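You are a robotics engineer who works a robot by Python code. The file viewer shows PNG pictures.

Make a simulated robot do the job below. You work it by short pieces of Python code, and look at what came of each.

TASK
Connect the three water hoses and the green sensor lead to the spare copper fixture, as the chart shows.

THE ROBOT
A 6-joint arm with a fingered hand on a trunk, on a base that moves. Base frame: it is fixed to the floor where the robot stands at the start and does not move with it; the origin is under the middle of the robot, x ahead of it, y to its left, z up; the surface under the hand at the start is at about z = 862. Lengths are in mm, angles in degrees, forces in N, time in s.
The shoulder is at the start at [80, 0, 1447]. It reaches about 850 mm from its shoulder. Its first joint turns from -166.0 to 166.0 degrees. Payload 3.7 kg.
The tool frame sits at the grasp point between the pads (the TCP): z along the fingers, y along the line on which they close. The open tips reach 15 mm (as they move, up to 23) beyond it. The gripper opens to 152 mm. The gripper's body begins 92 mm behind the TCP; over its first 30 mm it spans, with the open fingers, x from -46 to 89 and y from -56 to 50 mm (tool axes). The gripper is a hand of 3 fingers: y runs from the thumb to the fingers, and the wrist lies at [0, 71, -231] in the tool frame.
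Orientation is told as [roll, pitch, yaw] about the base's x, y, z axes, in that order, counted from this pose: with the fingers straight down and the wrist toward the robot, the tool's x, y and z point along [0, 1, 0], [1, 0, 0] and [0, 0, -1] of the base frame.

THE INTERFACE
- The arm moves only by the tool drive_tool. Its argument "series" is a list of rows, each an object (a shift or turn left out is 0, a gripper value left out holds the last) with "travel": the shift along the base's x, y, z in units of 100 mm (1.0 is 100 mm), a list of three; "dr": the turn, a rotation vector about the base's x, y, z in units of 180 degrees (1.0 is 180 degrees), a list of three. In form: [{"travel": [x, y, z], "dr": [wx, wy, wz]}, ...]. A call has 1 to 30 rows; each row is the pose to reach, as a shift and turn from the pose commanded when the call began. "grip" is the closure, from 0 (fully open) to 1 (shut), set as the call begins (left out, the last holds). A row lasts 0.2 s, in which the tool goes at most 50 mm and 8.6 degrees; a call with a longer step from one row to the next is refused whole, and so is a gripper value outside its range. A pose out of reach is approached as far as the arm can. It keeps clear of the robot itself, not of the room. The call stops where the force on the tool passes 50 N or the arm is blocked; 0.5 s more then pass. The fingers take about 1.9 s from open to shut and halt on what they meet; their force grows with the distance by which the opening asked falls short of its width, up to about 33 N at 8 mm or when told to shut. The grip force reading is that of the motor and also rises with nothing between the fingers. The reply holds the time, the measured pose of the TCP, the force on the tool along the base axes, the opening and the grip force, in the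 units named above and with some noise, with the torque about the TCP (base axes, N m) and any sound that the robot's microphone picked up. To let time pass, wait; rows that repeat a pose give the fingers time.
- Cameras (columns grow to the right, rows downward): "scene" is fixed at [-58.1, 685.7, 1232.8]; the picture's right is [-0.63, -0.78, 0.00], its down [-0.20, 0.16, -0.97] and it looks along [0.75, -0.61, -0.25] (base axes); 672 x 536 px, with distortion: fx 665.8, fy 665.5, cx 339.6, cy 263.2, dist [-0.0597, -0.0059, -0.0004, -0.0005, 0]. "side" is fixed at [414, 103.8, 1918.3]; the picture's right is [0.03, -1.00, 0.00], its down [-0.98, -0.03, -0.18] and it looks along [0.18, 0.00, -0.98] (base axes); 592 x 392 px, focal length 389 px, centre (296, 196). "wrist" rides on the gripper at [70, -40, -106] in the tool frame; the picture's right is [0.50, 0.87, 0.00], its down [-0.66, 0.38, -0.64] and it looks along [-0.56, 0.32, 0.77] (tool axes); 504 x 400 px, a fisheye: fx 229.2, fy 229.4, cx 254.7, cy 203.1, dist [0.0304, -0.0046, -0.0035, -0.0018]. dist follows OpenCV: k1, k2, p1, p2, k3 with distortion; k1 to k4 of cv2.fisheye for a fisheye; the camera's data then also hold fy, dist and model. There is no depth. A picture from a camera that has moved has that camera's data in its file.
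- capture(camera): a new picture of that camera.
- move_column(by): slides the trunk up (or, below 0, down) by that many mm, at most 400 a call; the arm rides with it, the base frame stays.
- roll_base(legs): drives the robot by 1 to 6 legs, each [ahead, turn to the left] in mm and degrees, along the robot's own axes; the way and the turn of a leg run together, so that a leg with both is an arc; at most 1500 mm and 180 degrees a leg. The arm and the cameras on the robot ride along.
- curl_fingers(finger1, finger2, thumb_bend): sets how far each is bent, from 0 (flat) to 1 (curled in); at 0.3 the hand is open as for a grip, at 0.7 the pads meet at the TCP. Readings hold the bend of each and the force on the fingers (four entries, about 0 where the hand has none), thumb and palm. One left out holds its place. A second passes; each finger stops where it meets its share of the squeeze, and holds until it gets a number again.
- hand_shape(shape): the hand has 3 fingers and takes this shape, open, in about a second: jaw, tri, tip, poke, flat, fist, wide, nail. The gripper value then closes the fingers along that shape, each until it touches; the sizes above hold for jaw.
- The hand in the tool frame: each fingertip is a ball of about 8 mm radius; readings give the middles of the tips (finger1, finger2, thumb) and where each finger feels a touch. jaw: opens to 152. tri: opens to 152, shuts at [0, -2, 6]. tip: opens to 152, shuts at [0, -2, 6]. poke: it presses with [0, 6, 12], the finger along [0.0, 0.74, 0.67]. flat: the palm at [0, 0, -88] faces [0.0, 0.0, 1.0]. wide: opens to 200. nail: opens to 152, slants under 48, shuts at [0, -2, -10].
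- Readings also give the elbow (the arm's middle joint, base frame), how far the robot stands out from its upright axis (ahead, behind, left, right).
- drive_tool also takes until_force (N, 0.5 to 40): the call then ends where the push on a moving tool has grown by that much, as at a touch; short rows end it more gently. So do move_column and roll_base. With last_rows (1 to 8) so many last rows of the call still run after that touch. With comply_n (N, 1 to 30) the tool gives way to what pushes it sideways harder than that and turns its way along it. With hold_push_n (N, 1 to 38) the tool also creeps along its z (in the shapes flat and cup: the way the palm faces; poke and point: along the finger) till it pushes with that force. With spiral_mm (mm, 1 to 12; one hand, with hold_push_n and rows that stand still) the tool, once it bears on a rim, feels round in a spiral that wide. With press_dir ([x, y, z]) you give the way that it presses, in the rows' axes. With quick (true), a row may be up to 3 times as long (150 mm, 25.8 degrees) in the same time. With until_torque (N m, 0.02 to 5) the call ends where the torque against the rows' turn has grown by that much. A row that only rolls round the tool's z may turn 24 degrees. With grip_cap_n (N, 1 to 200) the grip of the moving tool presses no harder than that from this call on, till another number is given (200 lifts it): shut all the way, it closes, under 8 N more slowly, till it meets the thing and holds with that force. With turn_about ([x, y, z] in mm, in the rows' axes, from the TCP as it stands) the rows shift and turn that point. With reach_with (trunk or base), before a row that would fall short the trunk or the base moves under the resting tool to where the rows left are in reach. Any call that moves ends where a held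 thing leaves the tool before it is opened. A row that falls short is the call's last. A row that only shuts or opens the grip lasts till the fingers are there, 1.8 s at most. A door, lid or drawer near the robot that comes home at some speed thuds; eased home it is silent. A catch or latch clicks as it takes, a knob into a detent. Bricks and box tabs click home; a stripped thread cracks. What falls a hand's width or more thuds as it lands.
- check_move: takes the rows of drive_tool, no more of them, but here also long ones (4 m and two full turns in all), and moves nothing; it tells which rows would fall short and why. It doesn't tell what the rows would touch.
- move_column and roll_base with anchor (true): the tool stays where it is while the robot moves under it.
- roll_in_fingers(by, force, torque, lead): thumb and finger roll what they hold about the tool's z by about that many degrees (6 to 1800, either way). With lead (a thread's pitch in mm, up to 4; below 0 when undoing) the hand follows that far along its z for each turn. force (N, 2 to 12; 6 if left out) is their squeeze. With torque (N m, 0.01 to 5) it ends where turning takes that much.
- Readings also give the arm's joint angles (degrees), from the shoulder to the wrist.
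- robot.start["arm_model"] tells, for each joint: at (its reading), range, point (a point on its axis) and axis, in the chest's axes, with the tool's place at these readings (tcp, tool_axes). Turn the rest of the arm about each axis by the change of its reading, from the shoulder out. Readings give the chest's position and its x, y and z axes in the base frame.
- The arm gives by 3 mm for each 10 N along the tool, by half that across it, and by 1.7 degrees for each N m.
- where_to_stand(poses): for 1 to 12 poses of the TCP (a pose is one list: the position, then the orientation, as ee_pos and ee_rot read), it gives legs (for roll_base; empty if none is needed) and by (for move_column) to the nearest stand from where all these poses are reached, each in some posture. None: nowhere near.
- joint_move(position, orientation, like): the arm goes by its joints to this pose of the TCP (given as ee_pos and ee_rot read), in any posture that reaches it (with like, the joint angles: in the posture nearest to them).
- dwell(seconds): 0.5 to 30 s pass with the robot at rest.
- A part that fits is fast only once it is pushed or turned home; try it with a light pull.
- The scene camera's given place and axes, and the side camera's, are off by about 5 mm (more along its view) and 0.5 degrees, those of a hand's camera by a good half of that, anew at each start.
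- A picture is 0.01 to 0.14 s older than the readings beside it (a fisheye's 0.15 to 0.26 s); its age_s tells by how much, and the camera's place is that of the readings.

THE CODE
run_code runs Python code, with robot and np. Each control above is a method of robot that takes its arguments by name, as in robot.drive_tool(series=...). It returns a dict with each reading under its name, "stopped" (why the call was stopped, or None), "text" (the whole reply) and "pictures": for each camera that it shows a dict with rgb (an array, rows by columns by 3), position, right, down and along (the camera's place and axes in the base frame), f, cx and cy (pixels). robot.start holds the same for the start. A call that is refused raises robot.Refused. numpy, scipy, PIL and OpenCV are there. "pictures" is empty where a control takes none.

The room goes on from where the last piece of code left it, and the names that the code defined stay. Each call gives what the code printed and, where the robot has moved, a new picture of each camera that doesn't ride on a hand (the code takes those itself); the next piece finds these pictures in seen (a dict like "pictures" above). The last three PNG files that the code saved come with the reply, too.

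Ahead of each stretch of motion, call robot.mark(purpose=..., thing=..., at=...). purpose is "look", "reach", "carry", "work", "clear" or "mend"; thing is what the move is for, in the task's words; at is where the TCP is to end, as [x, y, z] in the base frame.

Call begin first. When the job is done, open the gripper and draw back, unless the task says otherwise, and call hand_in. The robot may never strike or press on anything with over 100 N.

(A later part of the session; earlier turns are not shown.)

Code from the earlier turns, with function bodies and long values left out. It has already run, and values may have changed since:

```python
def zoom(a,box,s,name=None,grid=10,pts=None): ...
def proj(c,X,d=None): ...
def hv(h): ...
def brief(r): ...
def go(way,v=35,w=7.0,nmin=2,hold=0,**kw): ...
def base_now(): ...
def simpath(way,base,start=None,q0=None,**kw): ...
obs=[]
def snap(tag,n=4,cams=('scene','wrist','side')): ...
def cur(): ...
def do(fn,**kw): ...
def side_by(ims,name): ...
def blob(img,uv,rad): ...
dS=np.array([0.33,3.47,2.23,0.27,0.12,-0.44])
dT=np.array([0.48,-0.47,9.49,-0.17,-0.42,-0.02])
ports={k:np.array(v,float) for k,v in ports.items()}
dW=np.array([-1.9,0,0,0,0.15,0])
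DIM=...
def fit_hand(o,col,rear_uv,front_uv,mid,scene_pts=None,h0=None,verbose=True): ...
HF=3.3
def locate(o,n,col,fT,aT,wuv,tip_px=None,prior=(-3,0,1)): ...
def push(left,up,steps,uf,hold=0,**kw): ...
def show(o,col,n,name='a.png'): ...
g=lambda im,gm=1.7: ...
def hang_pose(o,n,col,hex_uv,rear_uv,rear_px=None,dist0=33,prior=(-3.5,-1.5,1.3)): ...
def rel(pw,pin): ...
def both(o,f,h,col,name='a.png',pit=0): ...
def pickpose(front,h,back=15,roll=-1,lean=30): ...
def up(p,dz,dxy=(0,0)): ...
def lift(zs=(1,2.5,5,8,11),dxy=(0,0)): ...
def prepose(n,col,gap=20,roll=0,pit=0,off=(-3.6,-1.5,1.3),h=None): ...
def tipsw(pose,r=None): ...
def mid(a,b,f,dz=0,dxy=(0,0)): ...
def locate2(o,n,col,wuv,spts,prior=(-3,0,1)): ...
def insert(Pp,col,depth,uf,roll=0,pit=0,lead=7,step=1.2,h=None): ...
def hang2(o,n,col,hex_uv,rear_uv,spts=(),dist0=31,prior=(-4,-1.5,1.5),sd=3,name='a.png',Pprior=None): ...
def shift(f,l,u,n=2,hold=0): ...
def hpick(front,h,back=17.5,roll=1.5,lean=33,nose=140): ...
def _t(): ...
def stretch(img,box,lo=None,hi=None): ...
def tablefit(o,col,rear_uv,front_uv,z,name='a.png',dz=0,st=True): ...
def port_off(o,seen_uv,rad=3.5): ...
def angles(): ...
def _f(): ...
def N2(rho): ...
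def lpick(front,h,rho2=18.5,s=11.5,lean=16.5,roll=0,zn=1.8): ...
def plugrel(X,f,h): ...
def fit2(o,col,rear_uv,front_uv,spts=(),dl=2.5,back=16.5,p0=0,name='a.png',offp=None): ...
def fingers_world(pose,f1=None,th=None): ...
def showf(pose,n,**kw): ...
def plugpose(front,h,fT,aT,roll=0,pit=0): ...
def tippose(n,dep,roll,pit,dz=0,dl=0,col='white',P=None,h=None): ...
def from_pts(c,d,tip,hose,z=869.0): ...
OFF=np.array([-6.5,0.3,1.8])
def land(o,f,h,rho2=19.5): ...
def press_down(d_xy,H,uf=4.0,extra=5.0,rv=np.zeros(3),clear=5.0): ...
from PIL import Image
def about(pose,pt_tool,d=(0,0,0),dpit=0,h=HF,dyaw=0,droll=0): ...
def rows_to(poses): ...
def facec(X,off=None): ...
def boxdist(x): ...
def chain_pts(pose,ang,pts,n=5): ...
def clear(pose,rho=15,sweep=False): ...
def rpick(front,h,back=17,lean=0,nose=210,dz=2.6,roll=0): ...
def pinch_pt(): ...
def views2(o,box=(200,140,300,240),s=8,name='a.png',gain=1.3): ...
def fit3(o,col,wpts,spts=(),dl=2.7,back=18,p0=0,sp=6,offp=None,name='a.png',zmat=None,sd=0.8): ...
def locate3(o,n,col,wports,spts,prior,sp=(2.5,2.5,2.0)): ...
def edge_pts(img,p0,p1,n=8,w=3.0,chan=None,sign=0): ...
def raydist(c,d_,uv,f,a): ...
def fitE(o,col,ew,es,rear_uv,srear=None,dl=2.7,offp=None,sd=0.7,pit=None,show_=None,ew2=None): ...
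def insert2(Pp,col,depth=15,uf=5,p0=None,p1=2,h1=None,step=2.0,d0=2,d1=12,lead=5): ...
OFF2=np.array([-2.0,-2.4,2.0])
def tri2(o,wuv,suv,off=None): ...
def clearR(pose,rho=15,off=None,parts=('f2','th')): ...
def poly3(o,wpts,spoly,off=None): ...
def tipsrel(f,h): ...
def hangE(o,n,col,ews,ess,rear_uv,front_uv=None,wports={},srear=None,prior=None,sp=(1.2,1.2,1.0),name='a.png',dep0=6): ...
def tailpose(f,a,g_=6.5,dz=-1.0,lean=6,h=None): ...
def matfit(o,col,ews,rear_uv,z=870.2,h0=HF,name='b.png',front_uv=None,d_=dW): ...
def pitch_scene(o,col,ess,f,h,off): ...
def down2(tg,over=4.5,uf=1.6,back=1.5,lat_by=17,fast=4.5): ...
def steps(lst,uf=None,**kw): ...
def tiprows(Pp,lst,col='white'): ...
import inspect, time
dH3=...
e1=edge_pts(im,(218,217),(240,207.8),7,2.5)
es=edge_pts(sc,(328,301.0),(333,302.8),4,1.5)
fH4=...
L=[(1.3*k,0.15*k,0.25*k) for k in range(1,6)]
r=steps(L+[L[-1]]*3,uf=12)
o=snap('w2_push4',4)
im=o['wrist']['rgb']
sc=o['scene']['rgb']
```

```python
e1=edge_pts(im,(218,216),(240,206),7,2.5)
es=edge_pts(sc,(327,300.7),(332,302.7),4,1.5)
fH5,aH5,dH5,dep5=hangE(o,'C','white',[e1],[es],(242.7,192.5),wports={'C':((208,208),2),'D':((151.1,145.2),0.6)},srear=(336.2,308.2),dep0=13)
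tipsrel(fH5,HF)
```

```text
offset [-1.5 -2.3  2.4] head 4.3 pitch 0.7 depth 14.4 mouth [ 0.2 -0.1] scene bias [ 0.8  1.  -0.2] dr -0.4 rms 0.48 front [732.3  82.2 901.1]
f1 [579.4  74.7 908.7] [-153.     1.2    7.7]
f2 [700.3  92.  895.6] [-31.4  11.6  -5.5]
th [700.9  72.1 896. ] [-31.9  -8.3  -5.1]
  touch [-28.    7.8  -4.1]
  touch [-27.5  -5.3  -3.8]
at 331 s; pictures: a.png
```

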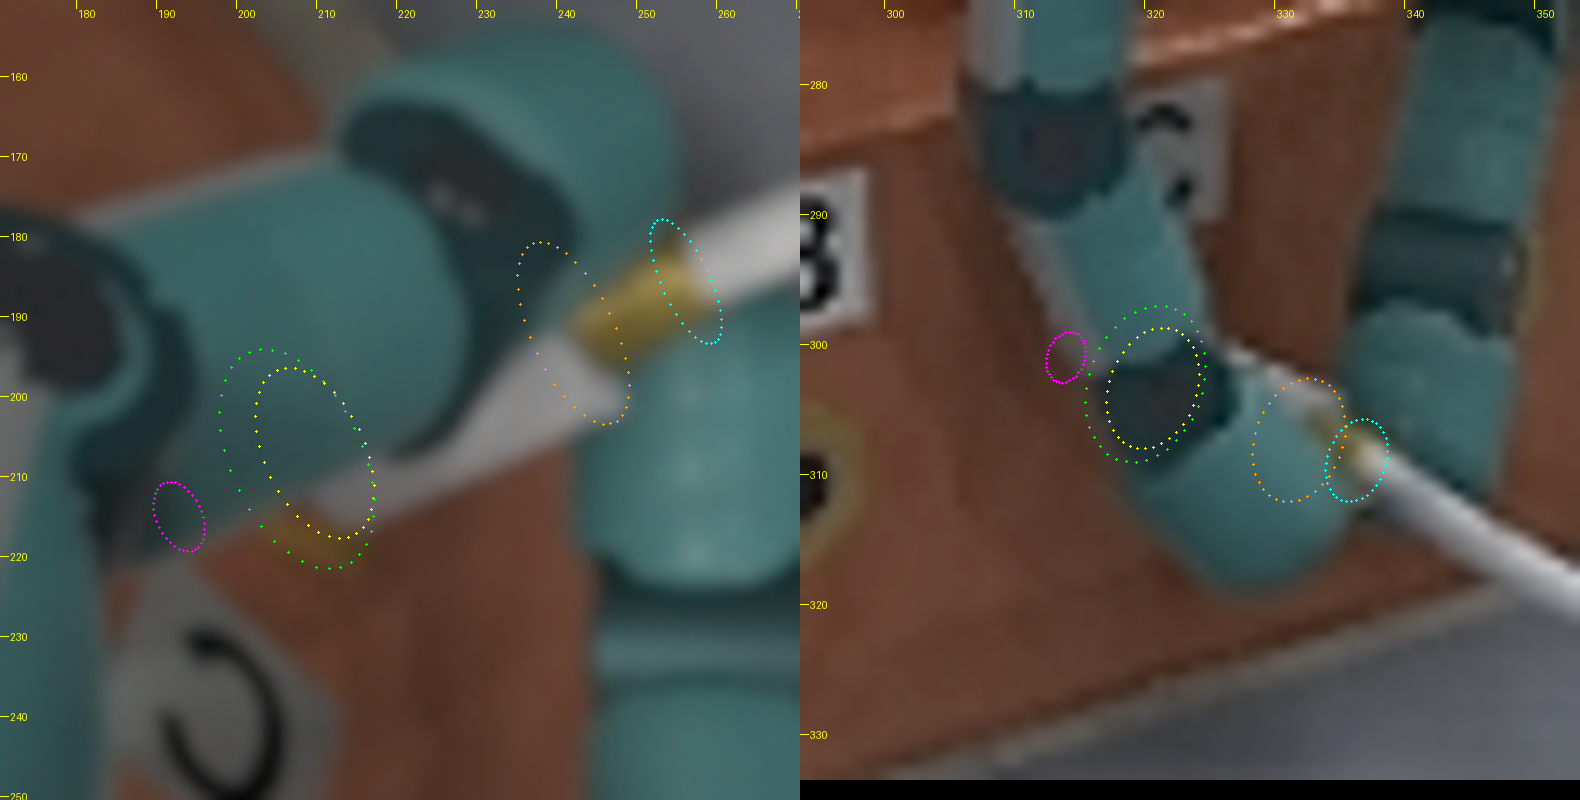

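```python
L=[(1.3*k,0.05*k,0.15*k) for k in range(1,5)]
r=steps(L+[L[-1]]*3,uf=12)
print(r.get('touch'))
o=snap('w2_push5',4); views2(o,(185,180,265,235),12,name='b.png',gain=1.6)
im=o['wrist']['rgb']; sc=o['scene']['rgb']
print(blob(im,tuple(proj(o['wrist'],ports['D']+dH5,dW)[0]),3.5),proj(o['wrist'],ports['D']+dH5,dW),proj(o['wrist'],ports['C']+dH5,dW))
```

```text
stopped: None | time=332.3 ee_pos=[698.0, 82.6, 904.3] ee_rot=[-3.7, 2.6, 122.6] contact_force=[-11.9, 0.2, -2.5] mean force=[-12.26, 0.77, -2.63] moment=[0.01, 0.1, 0.05] bend=[0.0, 0.68, 0.69] finger forces=[0.0, 11.9, 0.0, 0.0, 10.3, 0.0] fingertips=[[99.3, 56.9, -13.4], [-9.2, 5.1, 7.4], [0.2, -10.4, 6.7]] joint angles=[19.4, 13.6, 0.0, 78.9, -40.1, -77.5, -102.6] robot x, y, heading=[216.8, 0.7, 34.7] chest position=[210.8, -0.2, 1477.1]
  >> touch: [-, [-10.4, 0.7, 6.2], [-4.9, -8.4, 5.9]]
  >> joints allow a turn about the tool's z of: [110.0, -50.0]
  >> heard: snap
  tcp [697.8  80.1 904.3] [ -3.8   2.3 122.9]
[None, [-10.4, 0.7, 6.2], [-4.9, -8.4, 5.9]]
[156.3 143.3] [[156.  143.9]] [[212.7 207.4]]
at 332 s; pictures: scene, side, b.png
```

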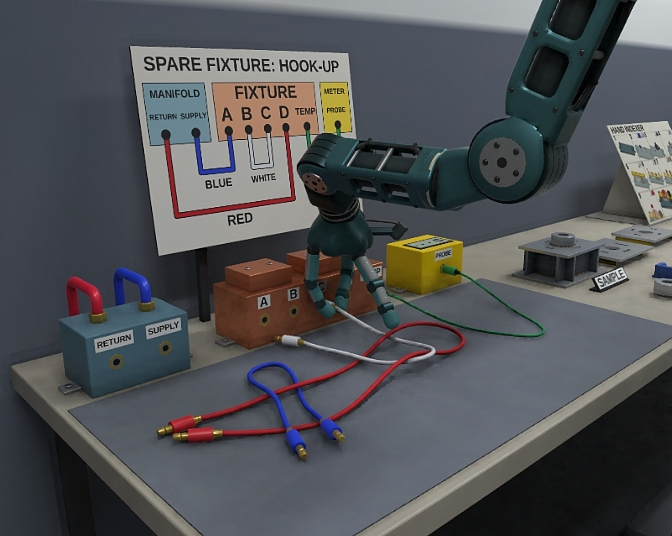

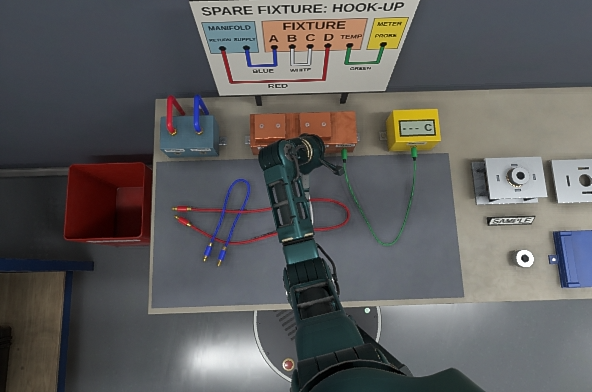

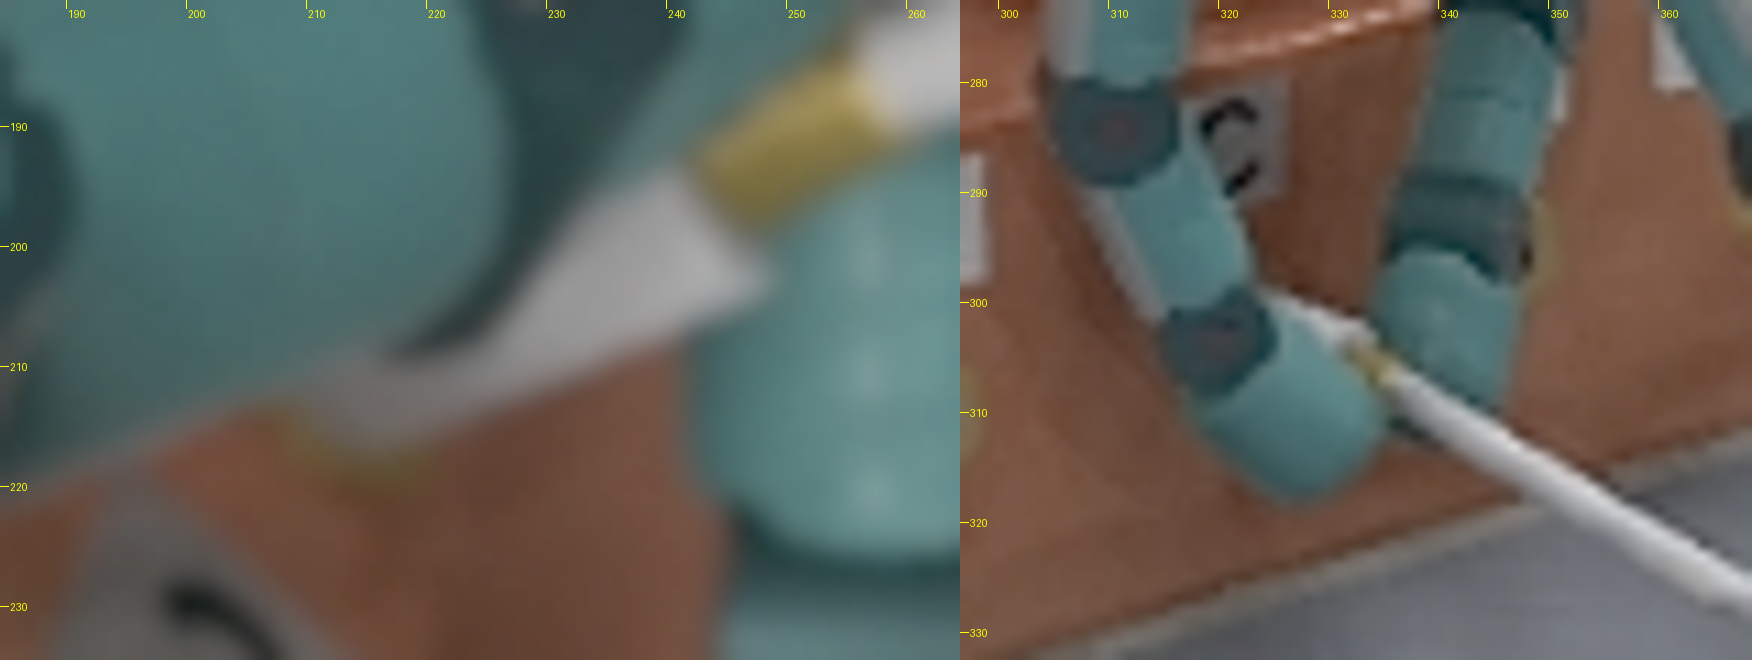

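```python
L=[(-3,0,-0.7),(-6,0,-1.4),(-9,0,-2.0),(-11,0,-2.4)]
r=steps(L+[L[-1]]*2)
print(r.get('touch'))
o=snap('w2_pull',4); views2(o,(185,180,265,235),12,name='b.png',gain=1.6)
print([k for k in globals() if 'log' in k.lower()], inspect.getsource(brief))
```

```text
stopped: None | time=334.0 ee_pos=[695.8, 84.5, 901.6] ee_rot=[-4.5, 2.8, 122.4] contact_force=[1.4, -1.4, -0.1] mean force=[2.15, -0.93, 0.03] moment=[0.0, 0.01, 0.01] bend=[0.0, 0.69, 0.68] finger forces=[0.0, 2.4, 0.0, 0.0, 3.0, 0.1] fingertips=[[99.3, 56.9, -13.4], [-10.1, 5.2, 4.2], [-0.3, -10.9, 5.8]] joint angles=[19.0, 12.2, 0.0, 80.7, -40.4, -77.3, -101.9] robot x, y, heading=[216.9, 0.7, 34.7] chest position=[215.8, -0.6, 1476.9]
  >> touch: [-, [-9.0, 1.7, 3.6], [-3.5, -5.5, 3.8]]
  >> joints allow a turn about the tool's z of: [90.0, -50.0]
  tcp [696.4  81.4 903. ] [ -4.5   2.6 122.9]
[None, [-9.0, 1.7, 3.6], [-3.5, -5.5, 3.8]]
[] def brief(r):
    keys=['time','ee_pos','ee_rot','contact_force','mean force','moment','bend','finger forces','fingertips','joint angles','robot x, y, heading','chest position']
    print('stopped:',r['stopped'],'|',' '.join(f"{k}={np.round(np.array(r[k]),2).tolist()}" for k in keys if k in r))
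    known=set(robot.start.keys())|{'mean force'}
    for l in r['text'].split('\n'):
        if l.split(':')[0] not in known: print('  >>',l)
at 334 s; pictures: scene, side, b.png
```

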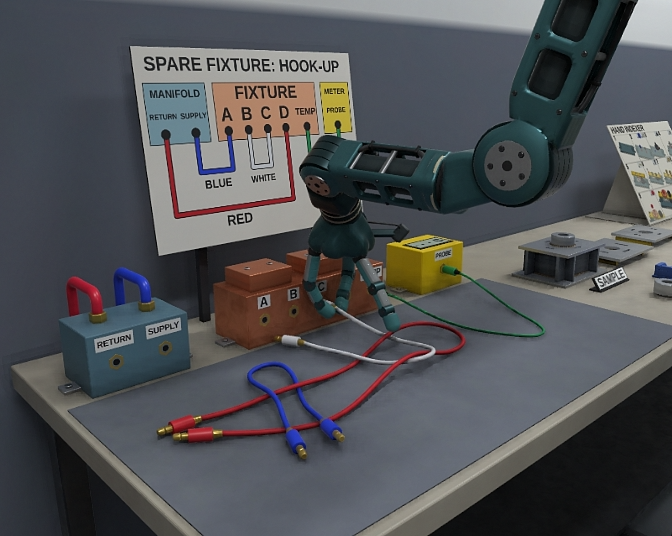

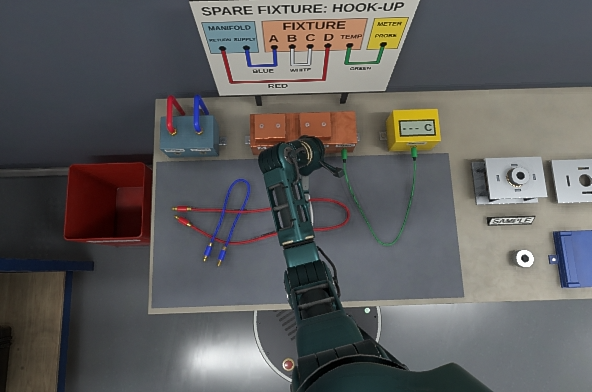

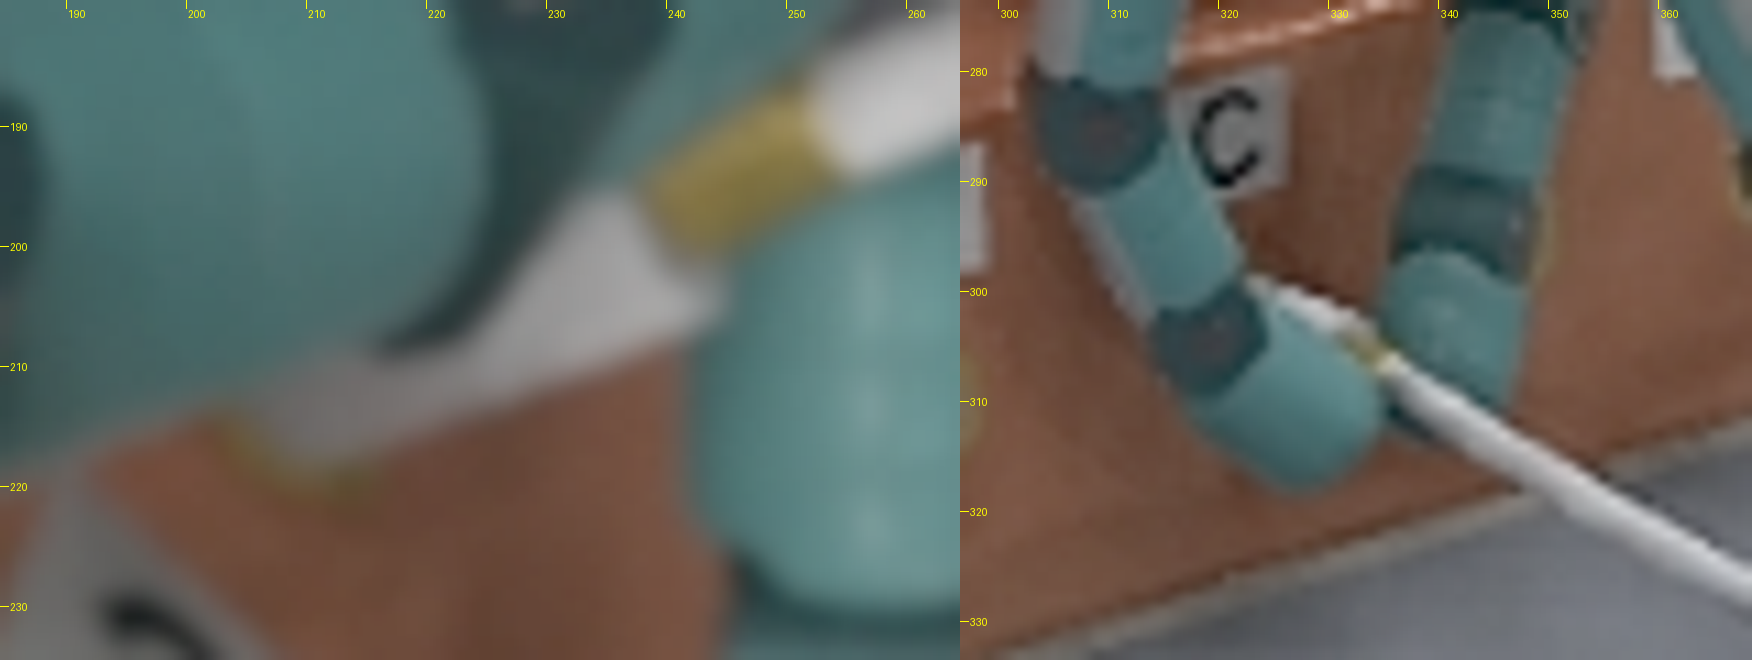

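```python
for k,ob in enumerate(obs):
    r_=ob.get('r')
    if r_ is None: print(k,ob.get('tag')); continue
    hd=[l for l in r_['text'].split('\n') if 'heard' in l]
    if k<75 or hd: print(k,ob['tag'],r_.get('time'),r_.get('ee_pos'),r_.get('mean force',r_.get('contact_force')),(r_['stopped'] or '')[:30],hd)
print(DIM, ports)
```

```text
0 wait 4.1 [547.4, -51.3, 925.6] [0.4, -0.6, -0.5]  []
1 wait2 15.7 [546.1, -52.9, 924.4] [-1.3, -1.0, -0.1]  []
2 hovG1 16.8 [480.5, -30.3, 908.6] [-0.4, 0.0, -0.8]  []
3 atG1 19.9 [482.0, -33.7, 876.6] [-0.6, 0.5, 2.0] stopped in row 13: the force o []
4 gripG1 21.2 [482.7, -33.9, 879.6] [-1.53, 0.63, 7.12]  []
5 liftG1 23.4 [480.9, -33.5, 881.6] [-1.66, 0.15, 4.54]  []
6 reopen 24.7 [481.1, -34.5, 882.4] [-1.13, -0.51, 4.06]  []
7 realign 26.6 [487.4, -33.8, 879.4] [0.11, -0.06, -0.15]  []
8 pre 27.3 [484.7, -34.1, 878.6] [-0.4, 0.3, 0.0]  []
9 grip2 28.6 [485.3, -32.7, 879.1] [0.39, 0.6, 1.41]  []
10 lift2 29.8 [488.8, -36.5, 894.9] [0.4, 0.0, -0.8] stopped in row 4: the held thi []
11 reopen2 30.7 [489.0, -36.6, 895.1] [0.25, 0.26, -0.28]  []
12 pre3 35.1 [483.5, -33.0, 876.8] [0.6, -0.5, -0.4]  []
13 grip3 37.0 [483.7, -37.0, 877.6] [0.2, 0.3, 0.71]  []
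14 lift3 38.5 [485.7, -35.7, 886.5] [-0.3, -0.6, -0.7]  []
15 lift3b 39.9 [485.6, -35.8, 886.4] [-0.08, -0.33, -0.25]  []
16 lift3c 41.9 [485.7, -35.8, 886.4] [0.15, -0.07, -0.15]  []
17 firm 43.1 [485.6, -35.8, 886.4] [-0.09, 0.0, -0.34]  []
18 firm2 43.7 [485.7, -35.7, 886.5] [-0.09, 0.31, 0.17]  []
19 open4 44.8 [485.6, -35.8, 886.5] [-0.25, 0.23, -0.27]  []
20 pre4 48.2 [483.8, -36.0, 877.4] [-0.7, -0.8, 0.1]  []
21 grip4 49.5 [484.3, -36.5, 878.6] [0.67, 0.63, 2.16]  []
22 grip4b 50.5 [484.6, -35.6, 877.3] [0.34, -0.12, -0.51]  []
23 lift4 52.2 [483.3, -35.4, 889.6] [0.06, 0.2, 0.11]  []
24 setG1 55.0 [564.6, -90.1, 875.7] [-1.1, 0.9, 2.0]  []
25 relG1 56.2 [564.2, -88.5, 877.8] [-0.33, 0.59, 1.63]  []
26 hovG1c 62.1 [583.5, -104.4, 907.5] [0.1, 0.1, 0.6]  []
27 pre5 65.8 [588.1, -96.4, 881.9] [0.8, -0.3, 1.9]  []
28 pre5b 68.0 [585.7, -95.5, 880.9] [-0.6, -0.1, 0.6]  []
29 grip5 69.9 [585.3, -95.1, 882.8] [-1.34, -0.09, 3.84]  []
30 lift5 71.6 [585.7, -94.8, 896.3] [-0.2, 0.4, -0.5]  []
31 prePROBE 74.0 [708.3, -224.0, 911.4] [1.0, 0.1, -0.1]  []
32 insPROBE 77.2 [729.4, -224.8, 914.1] [-0.8, -0.5, -0.1] stopped in row 14: the force o []
33 insPROBE2 79.0 [732.6, -222.4, 916.0] [-1.64, -0.83, 1.05]  []
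34 openPROBE 80.5 [733.9, -222.0, 913.2] [0.03, 0.3, 0.13]  []
35 behind 81.7 [707.9, -225.2, 901.4] [0.5, -0.3, 0.4]  []
36 behind2 83.5 [708.0, -224.9, 901.1] [-0.56, 0.64, 0.0]  []
37 straight 85.0 [708.4, -217.0, 900.6] [-1.1, -0.1, 0.6]  []
38 pushed 88.2 [722.1, -216.3, 901.0] [0.4, -0.1, -0.2]  []
39 hang2 90.1 [719.7, -214.8, 899.4] [-0.23, 0.09, 0.08]  []
40 equ 90.9 [726.2, -223.6, 903.3] [0.6, -1.4, -0.6]  []
41 equ2 92.7 [725.8, -223.5, 903.3] [-0.77, 0.08, 0.43]  []
42 equ3 93.5 [725.9, -224.2, 902.8] [-1.8, 0.44, -0.07]  []
43 push3 95.3 [728.0, -222.9, 909.3] [-4.52, -0.02, -0.89]  []
44 push4 96.6 [731.9, -222.9, 907.9] [-5.72, -1.2, -0.74]  []
45 push5 98.2 [737.2, -222.0, 907.2] [-5.2, -0.8, -1.9]  []
46 resume 98.2 [737.2, -222.0, 907.2] [-5.2, -0.8, -1.9]  []
47 behind 103.7 [711.0, -220.6, 908.4] [0.0, -0.4, 0.6]  []
48 behind 106.4 [713.1, -221.2, 907.7] [0.3, 0.6, -0.7]  []
49 tail 107.7 [713.0, -221.0, 907.6] [-0.11, 0.2, 0.07]  []
50 pushed 111.5 [720.6, -219.9, 905.6] [-7.6, 0.4, -0.3]  []
51 pushed2 114.0 [730.5, -220.8, 904.9] [-2.3, -2.0, -1.1]  []
52 pushed3 115.7 [731.5, -219.7, 903.4] [-7.2, -0.7, 0.3]  []
53 pull 117.1 [730.4, -219.5, 905.0] [2.76, 0.84, 0.17]  []
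54 G2hover 121.9 [456.6, -13.7, 903.1] [0.0, 0.3, 0.8]  []
55 G2down 124.7 [452.0, -11.3, 883.5] [0.3, -1.6, 0.7]  []
56 G2grip 125.9 [452.2, -14.4, 883.2] [-0.78, -0.66, 3.03]  []
57 G2lift 127.5 [451.8, -12.7, 883.2] [-0.34, -0.91, 4.55]  []
58 G2unload 129.0 [452.1, -12.7, 885.5] [0.23, -0.55, 1.22]  []
59 G2lift 130.8 [453.2, -13.6, 895.9] [0.2, -0.1, -0.2] stopped in row 5: the held thi []
60 G2re 131.8 [453.2, -13.7, 895.9] [0.1, 0.11, -0.19]  []
61 G2down2 134.5 [458.1, -12.2, 882.0] [-0.2, 0.1, 2.2]  []
62 G2grip2 135.8 [457.6, -10.6, 881.7] [0.04, -1.0, 3.37]  []
63 G2lift2 137.4 [457.7, -11.4, 892.5] [0.3, 0.2, -0.2]  []
64 preTEMP 140.4 [696.1, -25.5, 908.5] [0.1, -0.2, -0.5]  []
65 inTEMP 144.2 [719.7, -24.0, 912.0] [-0.5, -0.9, -0.1] stopped in row 16: the force o []
66 inTEMP2 146.5 [728.6, -24.1, 911.3] [-6.0, -1.6, 3.6]  []
67 behindTEMP 149.2 [696.6, -35.0, 902.3] [0.5, -0.1, -0.1]  []
68 tailTEMP 151.1 [700.7, -29.4, 907.1] [-0.51, -0.35, -0.15]  []
69 homeTEMP 154.7 [710.5, -30.6, 907.0] [-5.7, -1.2, 2.4] stopped in row 16: the force o []
70 behindTEMP2 156.9 [698.8, -29.6, 906.3] [-0.4, -0.5, 0.2]  []
71 pushTEMP2 161.3 [707.5, -29.8, 905.9] [-9.0, 1.6, 0.3]  []
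72 pushTEMP3 164.0 [720.9, -28.4, 904.9] [-3.6, -0.9, -0.1]  []
73 pullTEMP 166.5 [720.0, -29.0, 902.8] [3.02, -0.21, -0.12]  []
74 afterTEMP 169.3 [631.3, 18.7, 944.0] [0.3, 0.3, -0.7]  []
158 w2_push5 332.3 [698.0, 82.6, 904.3] [-12.26, 0.77, -2.63]  ['heard: snap']
{'green': {'r': 7.2, 'L': 26, 'n': 13.5, 'nr': 1.75}, 'white': {'r': 7.5, 'L': 26, 'n': 16, 'nr': 3.2}, 'red': {'r': 7.5, 'L': 26, 'n': 16, 'nr': 3.2}, 'blue': {'r': 7.5, 'L': 26, 'n': 16, 'nr': 3.2}} {'RET': array([716.1, 422. , 898.8]), 'SUP': array([720. , 354. , 898.8]), 'A': array([729.2, 194. , 898.8]), 'B': array([732.3, 139.1, 898.8]), 'C': array([735.4,  84.4, 898.8]), 'D': array([738.6,  29.7, 898.8]), 'TEMP': array([741.7, -25.1, 898.8]), 'PROBE': array([ 752.5, -214. ,  898.8])}
at 334 s; pictures: none, as the robot has not moved
```

```python
o=snap('chk',8)
def crop(c,d,P,half=22,s=16,gain=1.4):
    u=proj(c,P,d)[0].round().astype(int)
    return zoom((255*(c['rgb']/255.)**(1/gain)).astype(np.uint8),(u[0]-half,u[1]-half,u[0]+half,u[1]+half),s,grid=10)
side_by([crop(o['scene'],dS,ports['TEMP']-hv(HF)*10,18,18),crop(o['scene'],dS,ports['PROBE']-hv(HF)*10,18,18)],'a.png')
side_by([crop(o['side'],dT,ports['TEMP']-hv(HF)*10,14,22),crop(o['side'],dT,ports['PROBE']-hv(HF)*10,14,22)],'b.png')
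side_by([crop(o['wrist'],dW,ports['TEMP']+OFF2-hv(HF)*10,30,10),crop(obs[53]['wrist'],dW,ports['PROBE']+OFF-hv(HF)*10,30,10),crop(obs[73]['wrist'],dW,ports['TEMP']+OFF-hv(HF)*10,30,10)],'c.png')
```

```text
at 334 s; pictures: a.png, b.png, c.png
```

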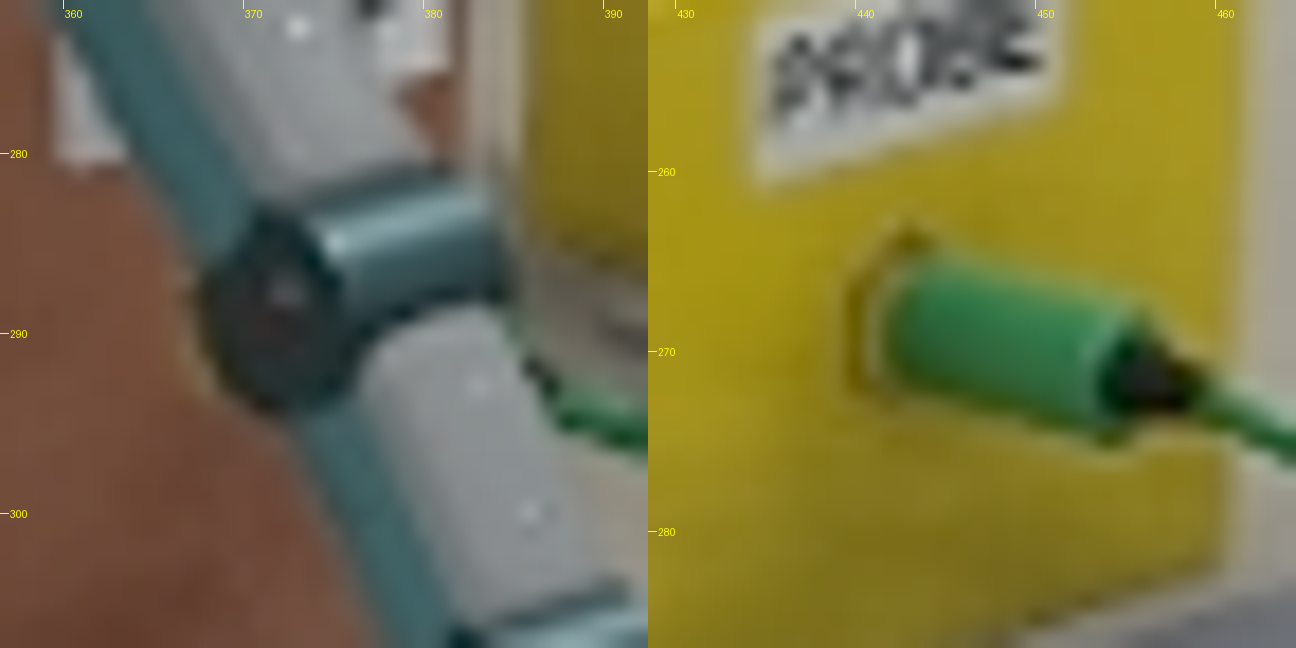

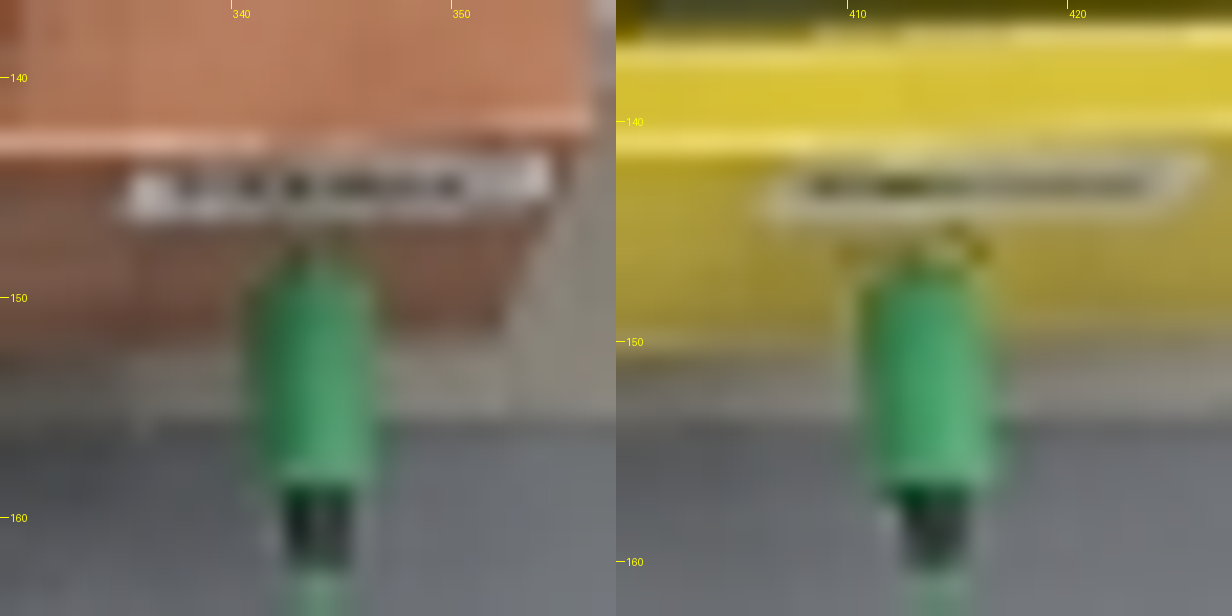

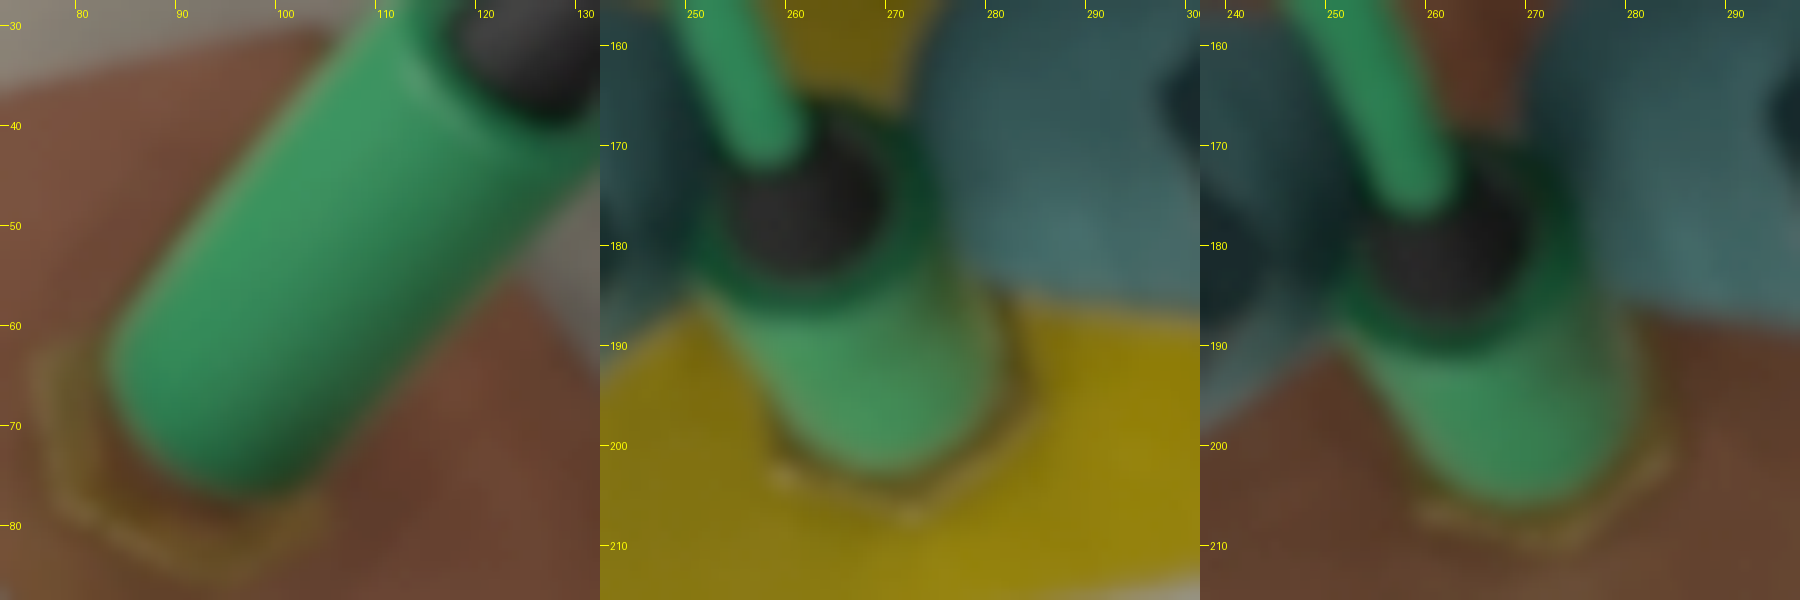

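```python
a=zoom((255*(o['scene']['rgb']/255.)**(1/1.3)).astype(np.uint8),(262,322,322,362),18,grid=10)
side_by([a],'a.png')
w=o['wrist']['rgb']; Image.fromarray(w).resize((1008,800),Image.BICUBIC).save('b.png')
```

```text
at 334 s; pictures: a.png, b.png
```

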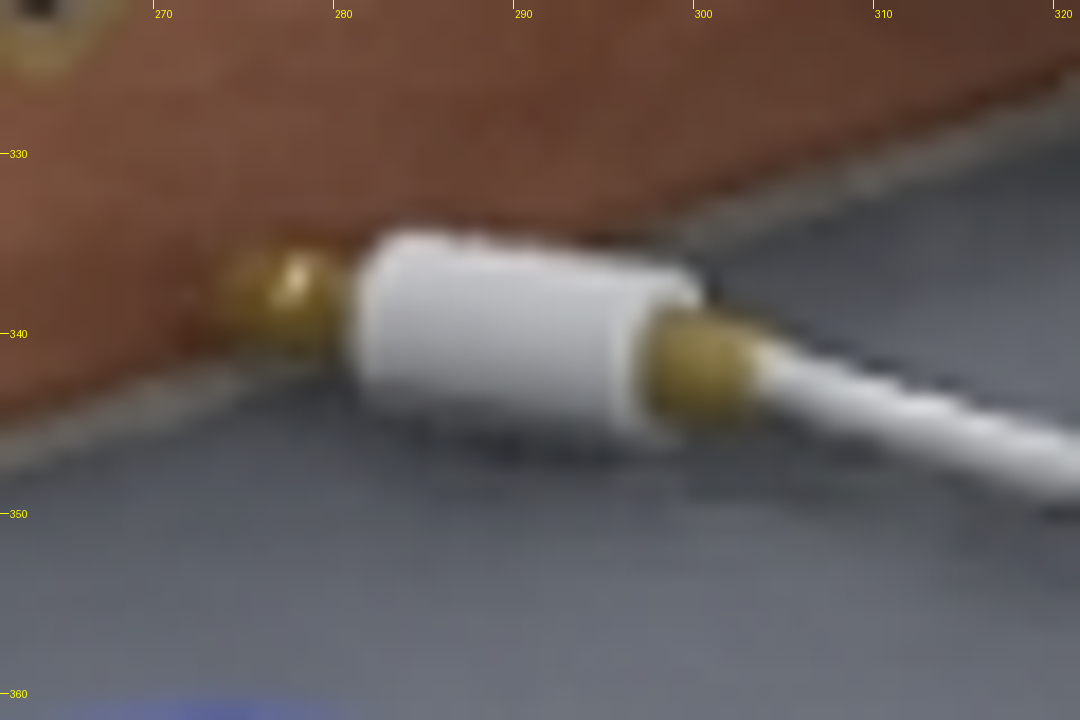

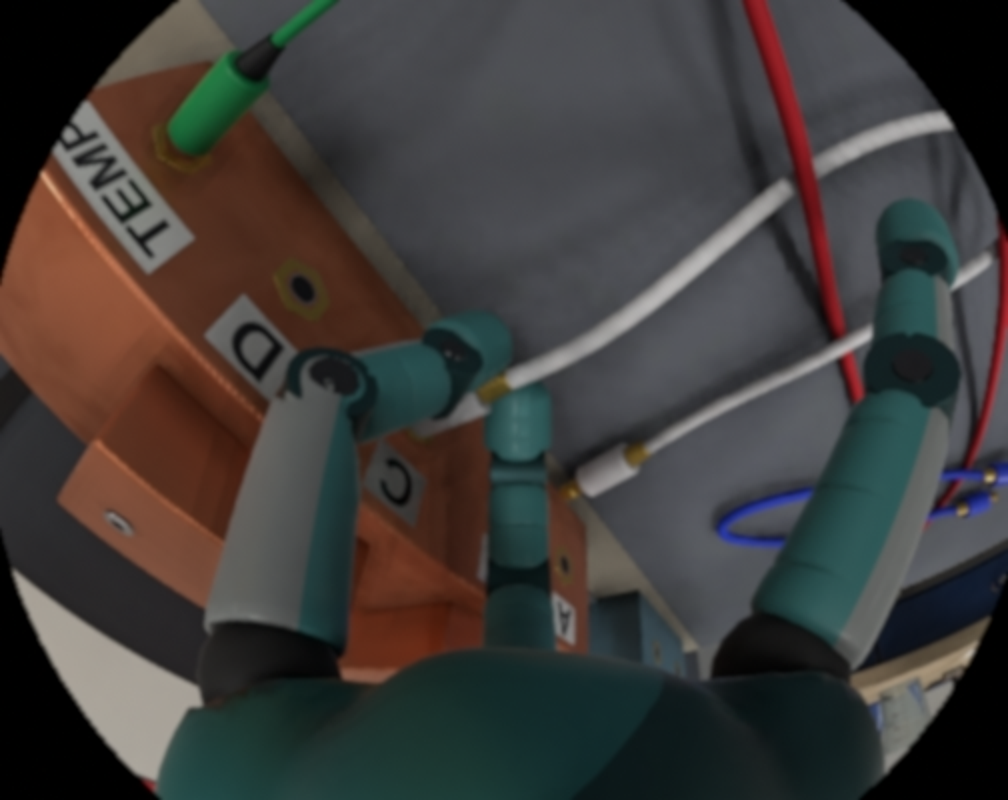

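```python
a=zoom((255*(o['wrist']['rgb']/255.)**(1/1.3)).astype(np.uint8),(275,212,335,257),16,grid=10); side_by([a],'a.png')
print(from_pts(o['scene'],dS,(274,337.3),(303.6,341.9),z=868.6))
im=o['wrist']['rgb']
e1=edge_pts(im,(299,247.5),(314,238.5),5,2.5); e2=edge_pts(im,(292,233.5),(307,224.5),5,2.5)
print(e1.round(1),e2.round(1))
f,h=matfit(o,'white',[e1,e2],(313,229.7),h0=18)
```

```text
front [711.6 174.2 868.6] heading 28.0 length 48.8 tip to face 4.1
(array([711.6, 174.2, 868.6]), np.float64(27.96548461583813))
[[298.5 246.7]
 [302.4 244.6]
 [306.2 242.5]
 [310.1 240.5]
 [314.  238.5]] [[291.4 232.5]
 [295.2 230.4]
 [298.9 228. ]
 [302.8 226. ]
 [306.5 223.7]]
front [711.6 172.4 870.2] heading 19.4 dr -0.0 rms 0.23 face coords [-16.7  36.7 -30.6]
at 334 s; pictures: a.png, b.png
```

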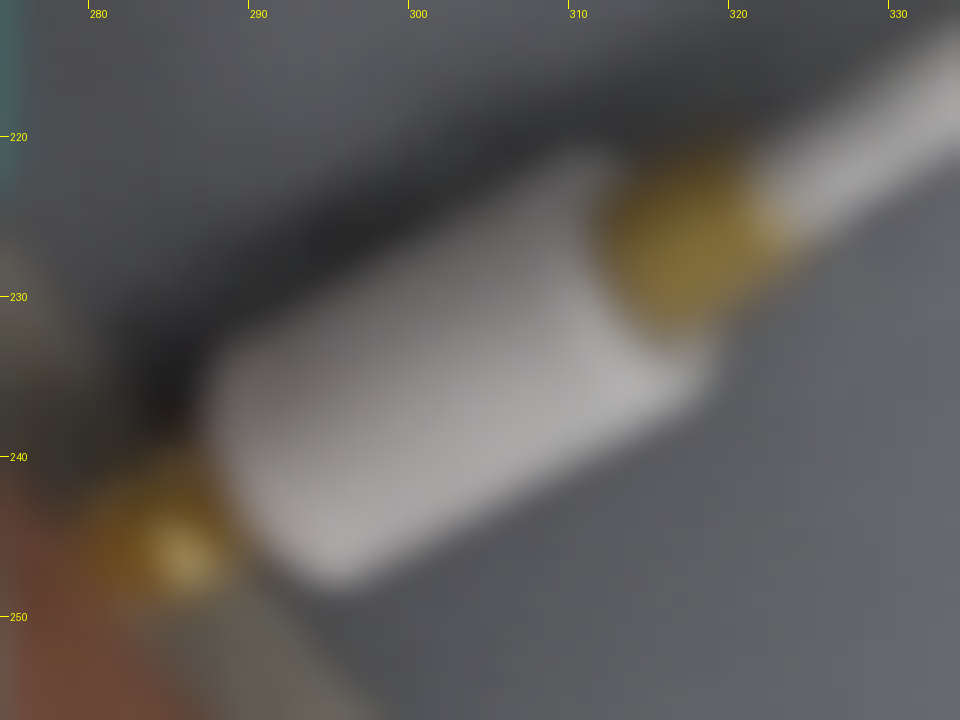

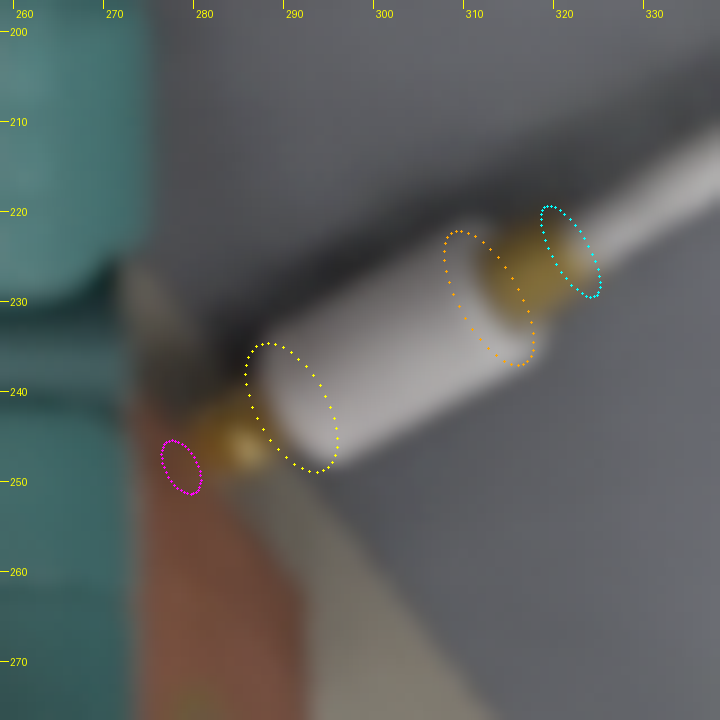

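```python
fW=np.array([710.6,172.5,870.2]); hW=21.0
tg=rpick(fW,hW,back=20.3,lean=3); hov=up(tg,24,-hv(HF)[:2]*2)
print(clearR(tg,20),clearR(hov,20),clearR(up(cur(),22),20))
robot.mark(purpose='clear',thing='white hose plug in port C',at=(cur()[0]+[-4,0,22]).round(0).tolist())
r=do('curl_fingers',finger2=0.632,thumb_bend=0.632)
c0=cur(); a1=up(c0,20,-hv(HF)[:2]*4)
way=[a1,up(mid(a1,hov,0.3),10),up(mid(a1,hov,0.75),12),hov]
print(simpath(way,base_now(),v=22,w=6))
robot.mark(purpose='reach',thing="white hose's other plug",at=tg[0].round(0).tolist())
r=go(way,v=22,w=6,hold=1)
o=snap('w1_hov',4); views2(o,(215,140,315,240),8)
Image.fromarray(o['wrist']['rgb']).resize((1008,800),Image.BICUBIC).save('b.png')
```

```text
{'f2': 26.0, 'th': -0.4} {'f2': 28.0, 'th': 1.6} {'f2': 9.6, 'th': 9.9}
stopped: None | time=335.1 ee_pos=[695.2, 83.7, 903.0] ee_rot=[-4.5, 2.8, 122.4] contact_force=[-0.7, 0.7, -1.7] mean force=[0.22, -0.25, -0.19] moment=[-0.02, 0.0, -0.01] bend=[0.0, 0.63, 0.63] finger forces=[0.0, 0.1, 0.0, 0.1, 0.0, 0.0] fingertips=[[99.3, 56.9, -13.4], [-18.8, 10.6, 6.1], [-0.1, -22.2, 6.5]] joint angles=[18.9, 12.1, 0.0, 80.9, -40.3, -77.4, -102.0] robot x, y, heading=[216.8, 0.7, 34.7] chest position=[213.2, -1.8, 1477.0]
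  tcp [694.9  81.4 903.3] [ -4.7   2.5 122.9]
([34, 34, 35, 36, 38, 41], array([   9.1,   12.8,   80.2,  -37.3,  -73.8, -110.3]))
stopped: None | time=336.8 ee_pos=[684.5, 165.3, 903.6] ee_rot=[-2.2, 1.9, 140.6] contact_force=[0.1, -0.8, 0.5] moment=[0.0, 0.03, -0.01] bend=[0.0, 0.63, 0.63] finger forces=[0.0, 0.0, 0.0, 0.1, 0.0, 0.0] fingertips=[[99.3, 56.9, -13.4], [-18.8, 10.6, 6.1], [-0.1, -22.2, 6.5]] joint angles=[8.6, 13.1, 0.0, 80.0, -38.0, -74.5, -109.6] robot x, y, heading=[216.8, 0.7, 34.7] chest position=[213.2, -1.9, 1477.0]
  >> joints allow a turn about the tool's z of: [110.0, -50.0]
  tcp [683.4 163.2 905.1] [ -2.3   1.6 141. ]
at 337 s; pictures: scene, side, a.png, b.png
```

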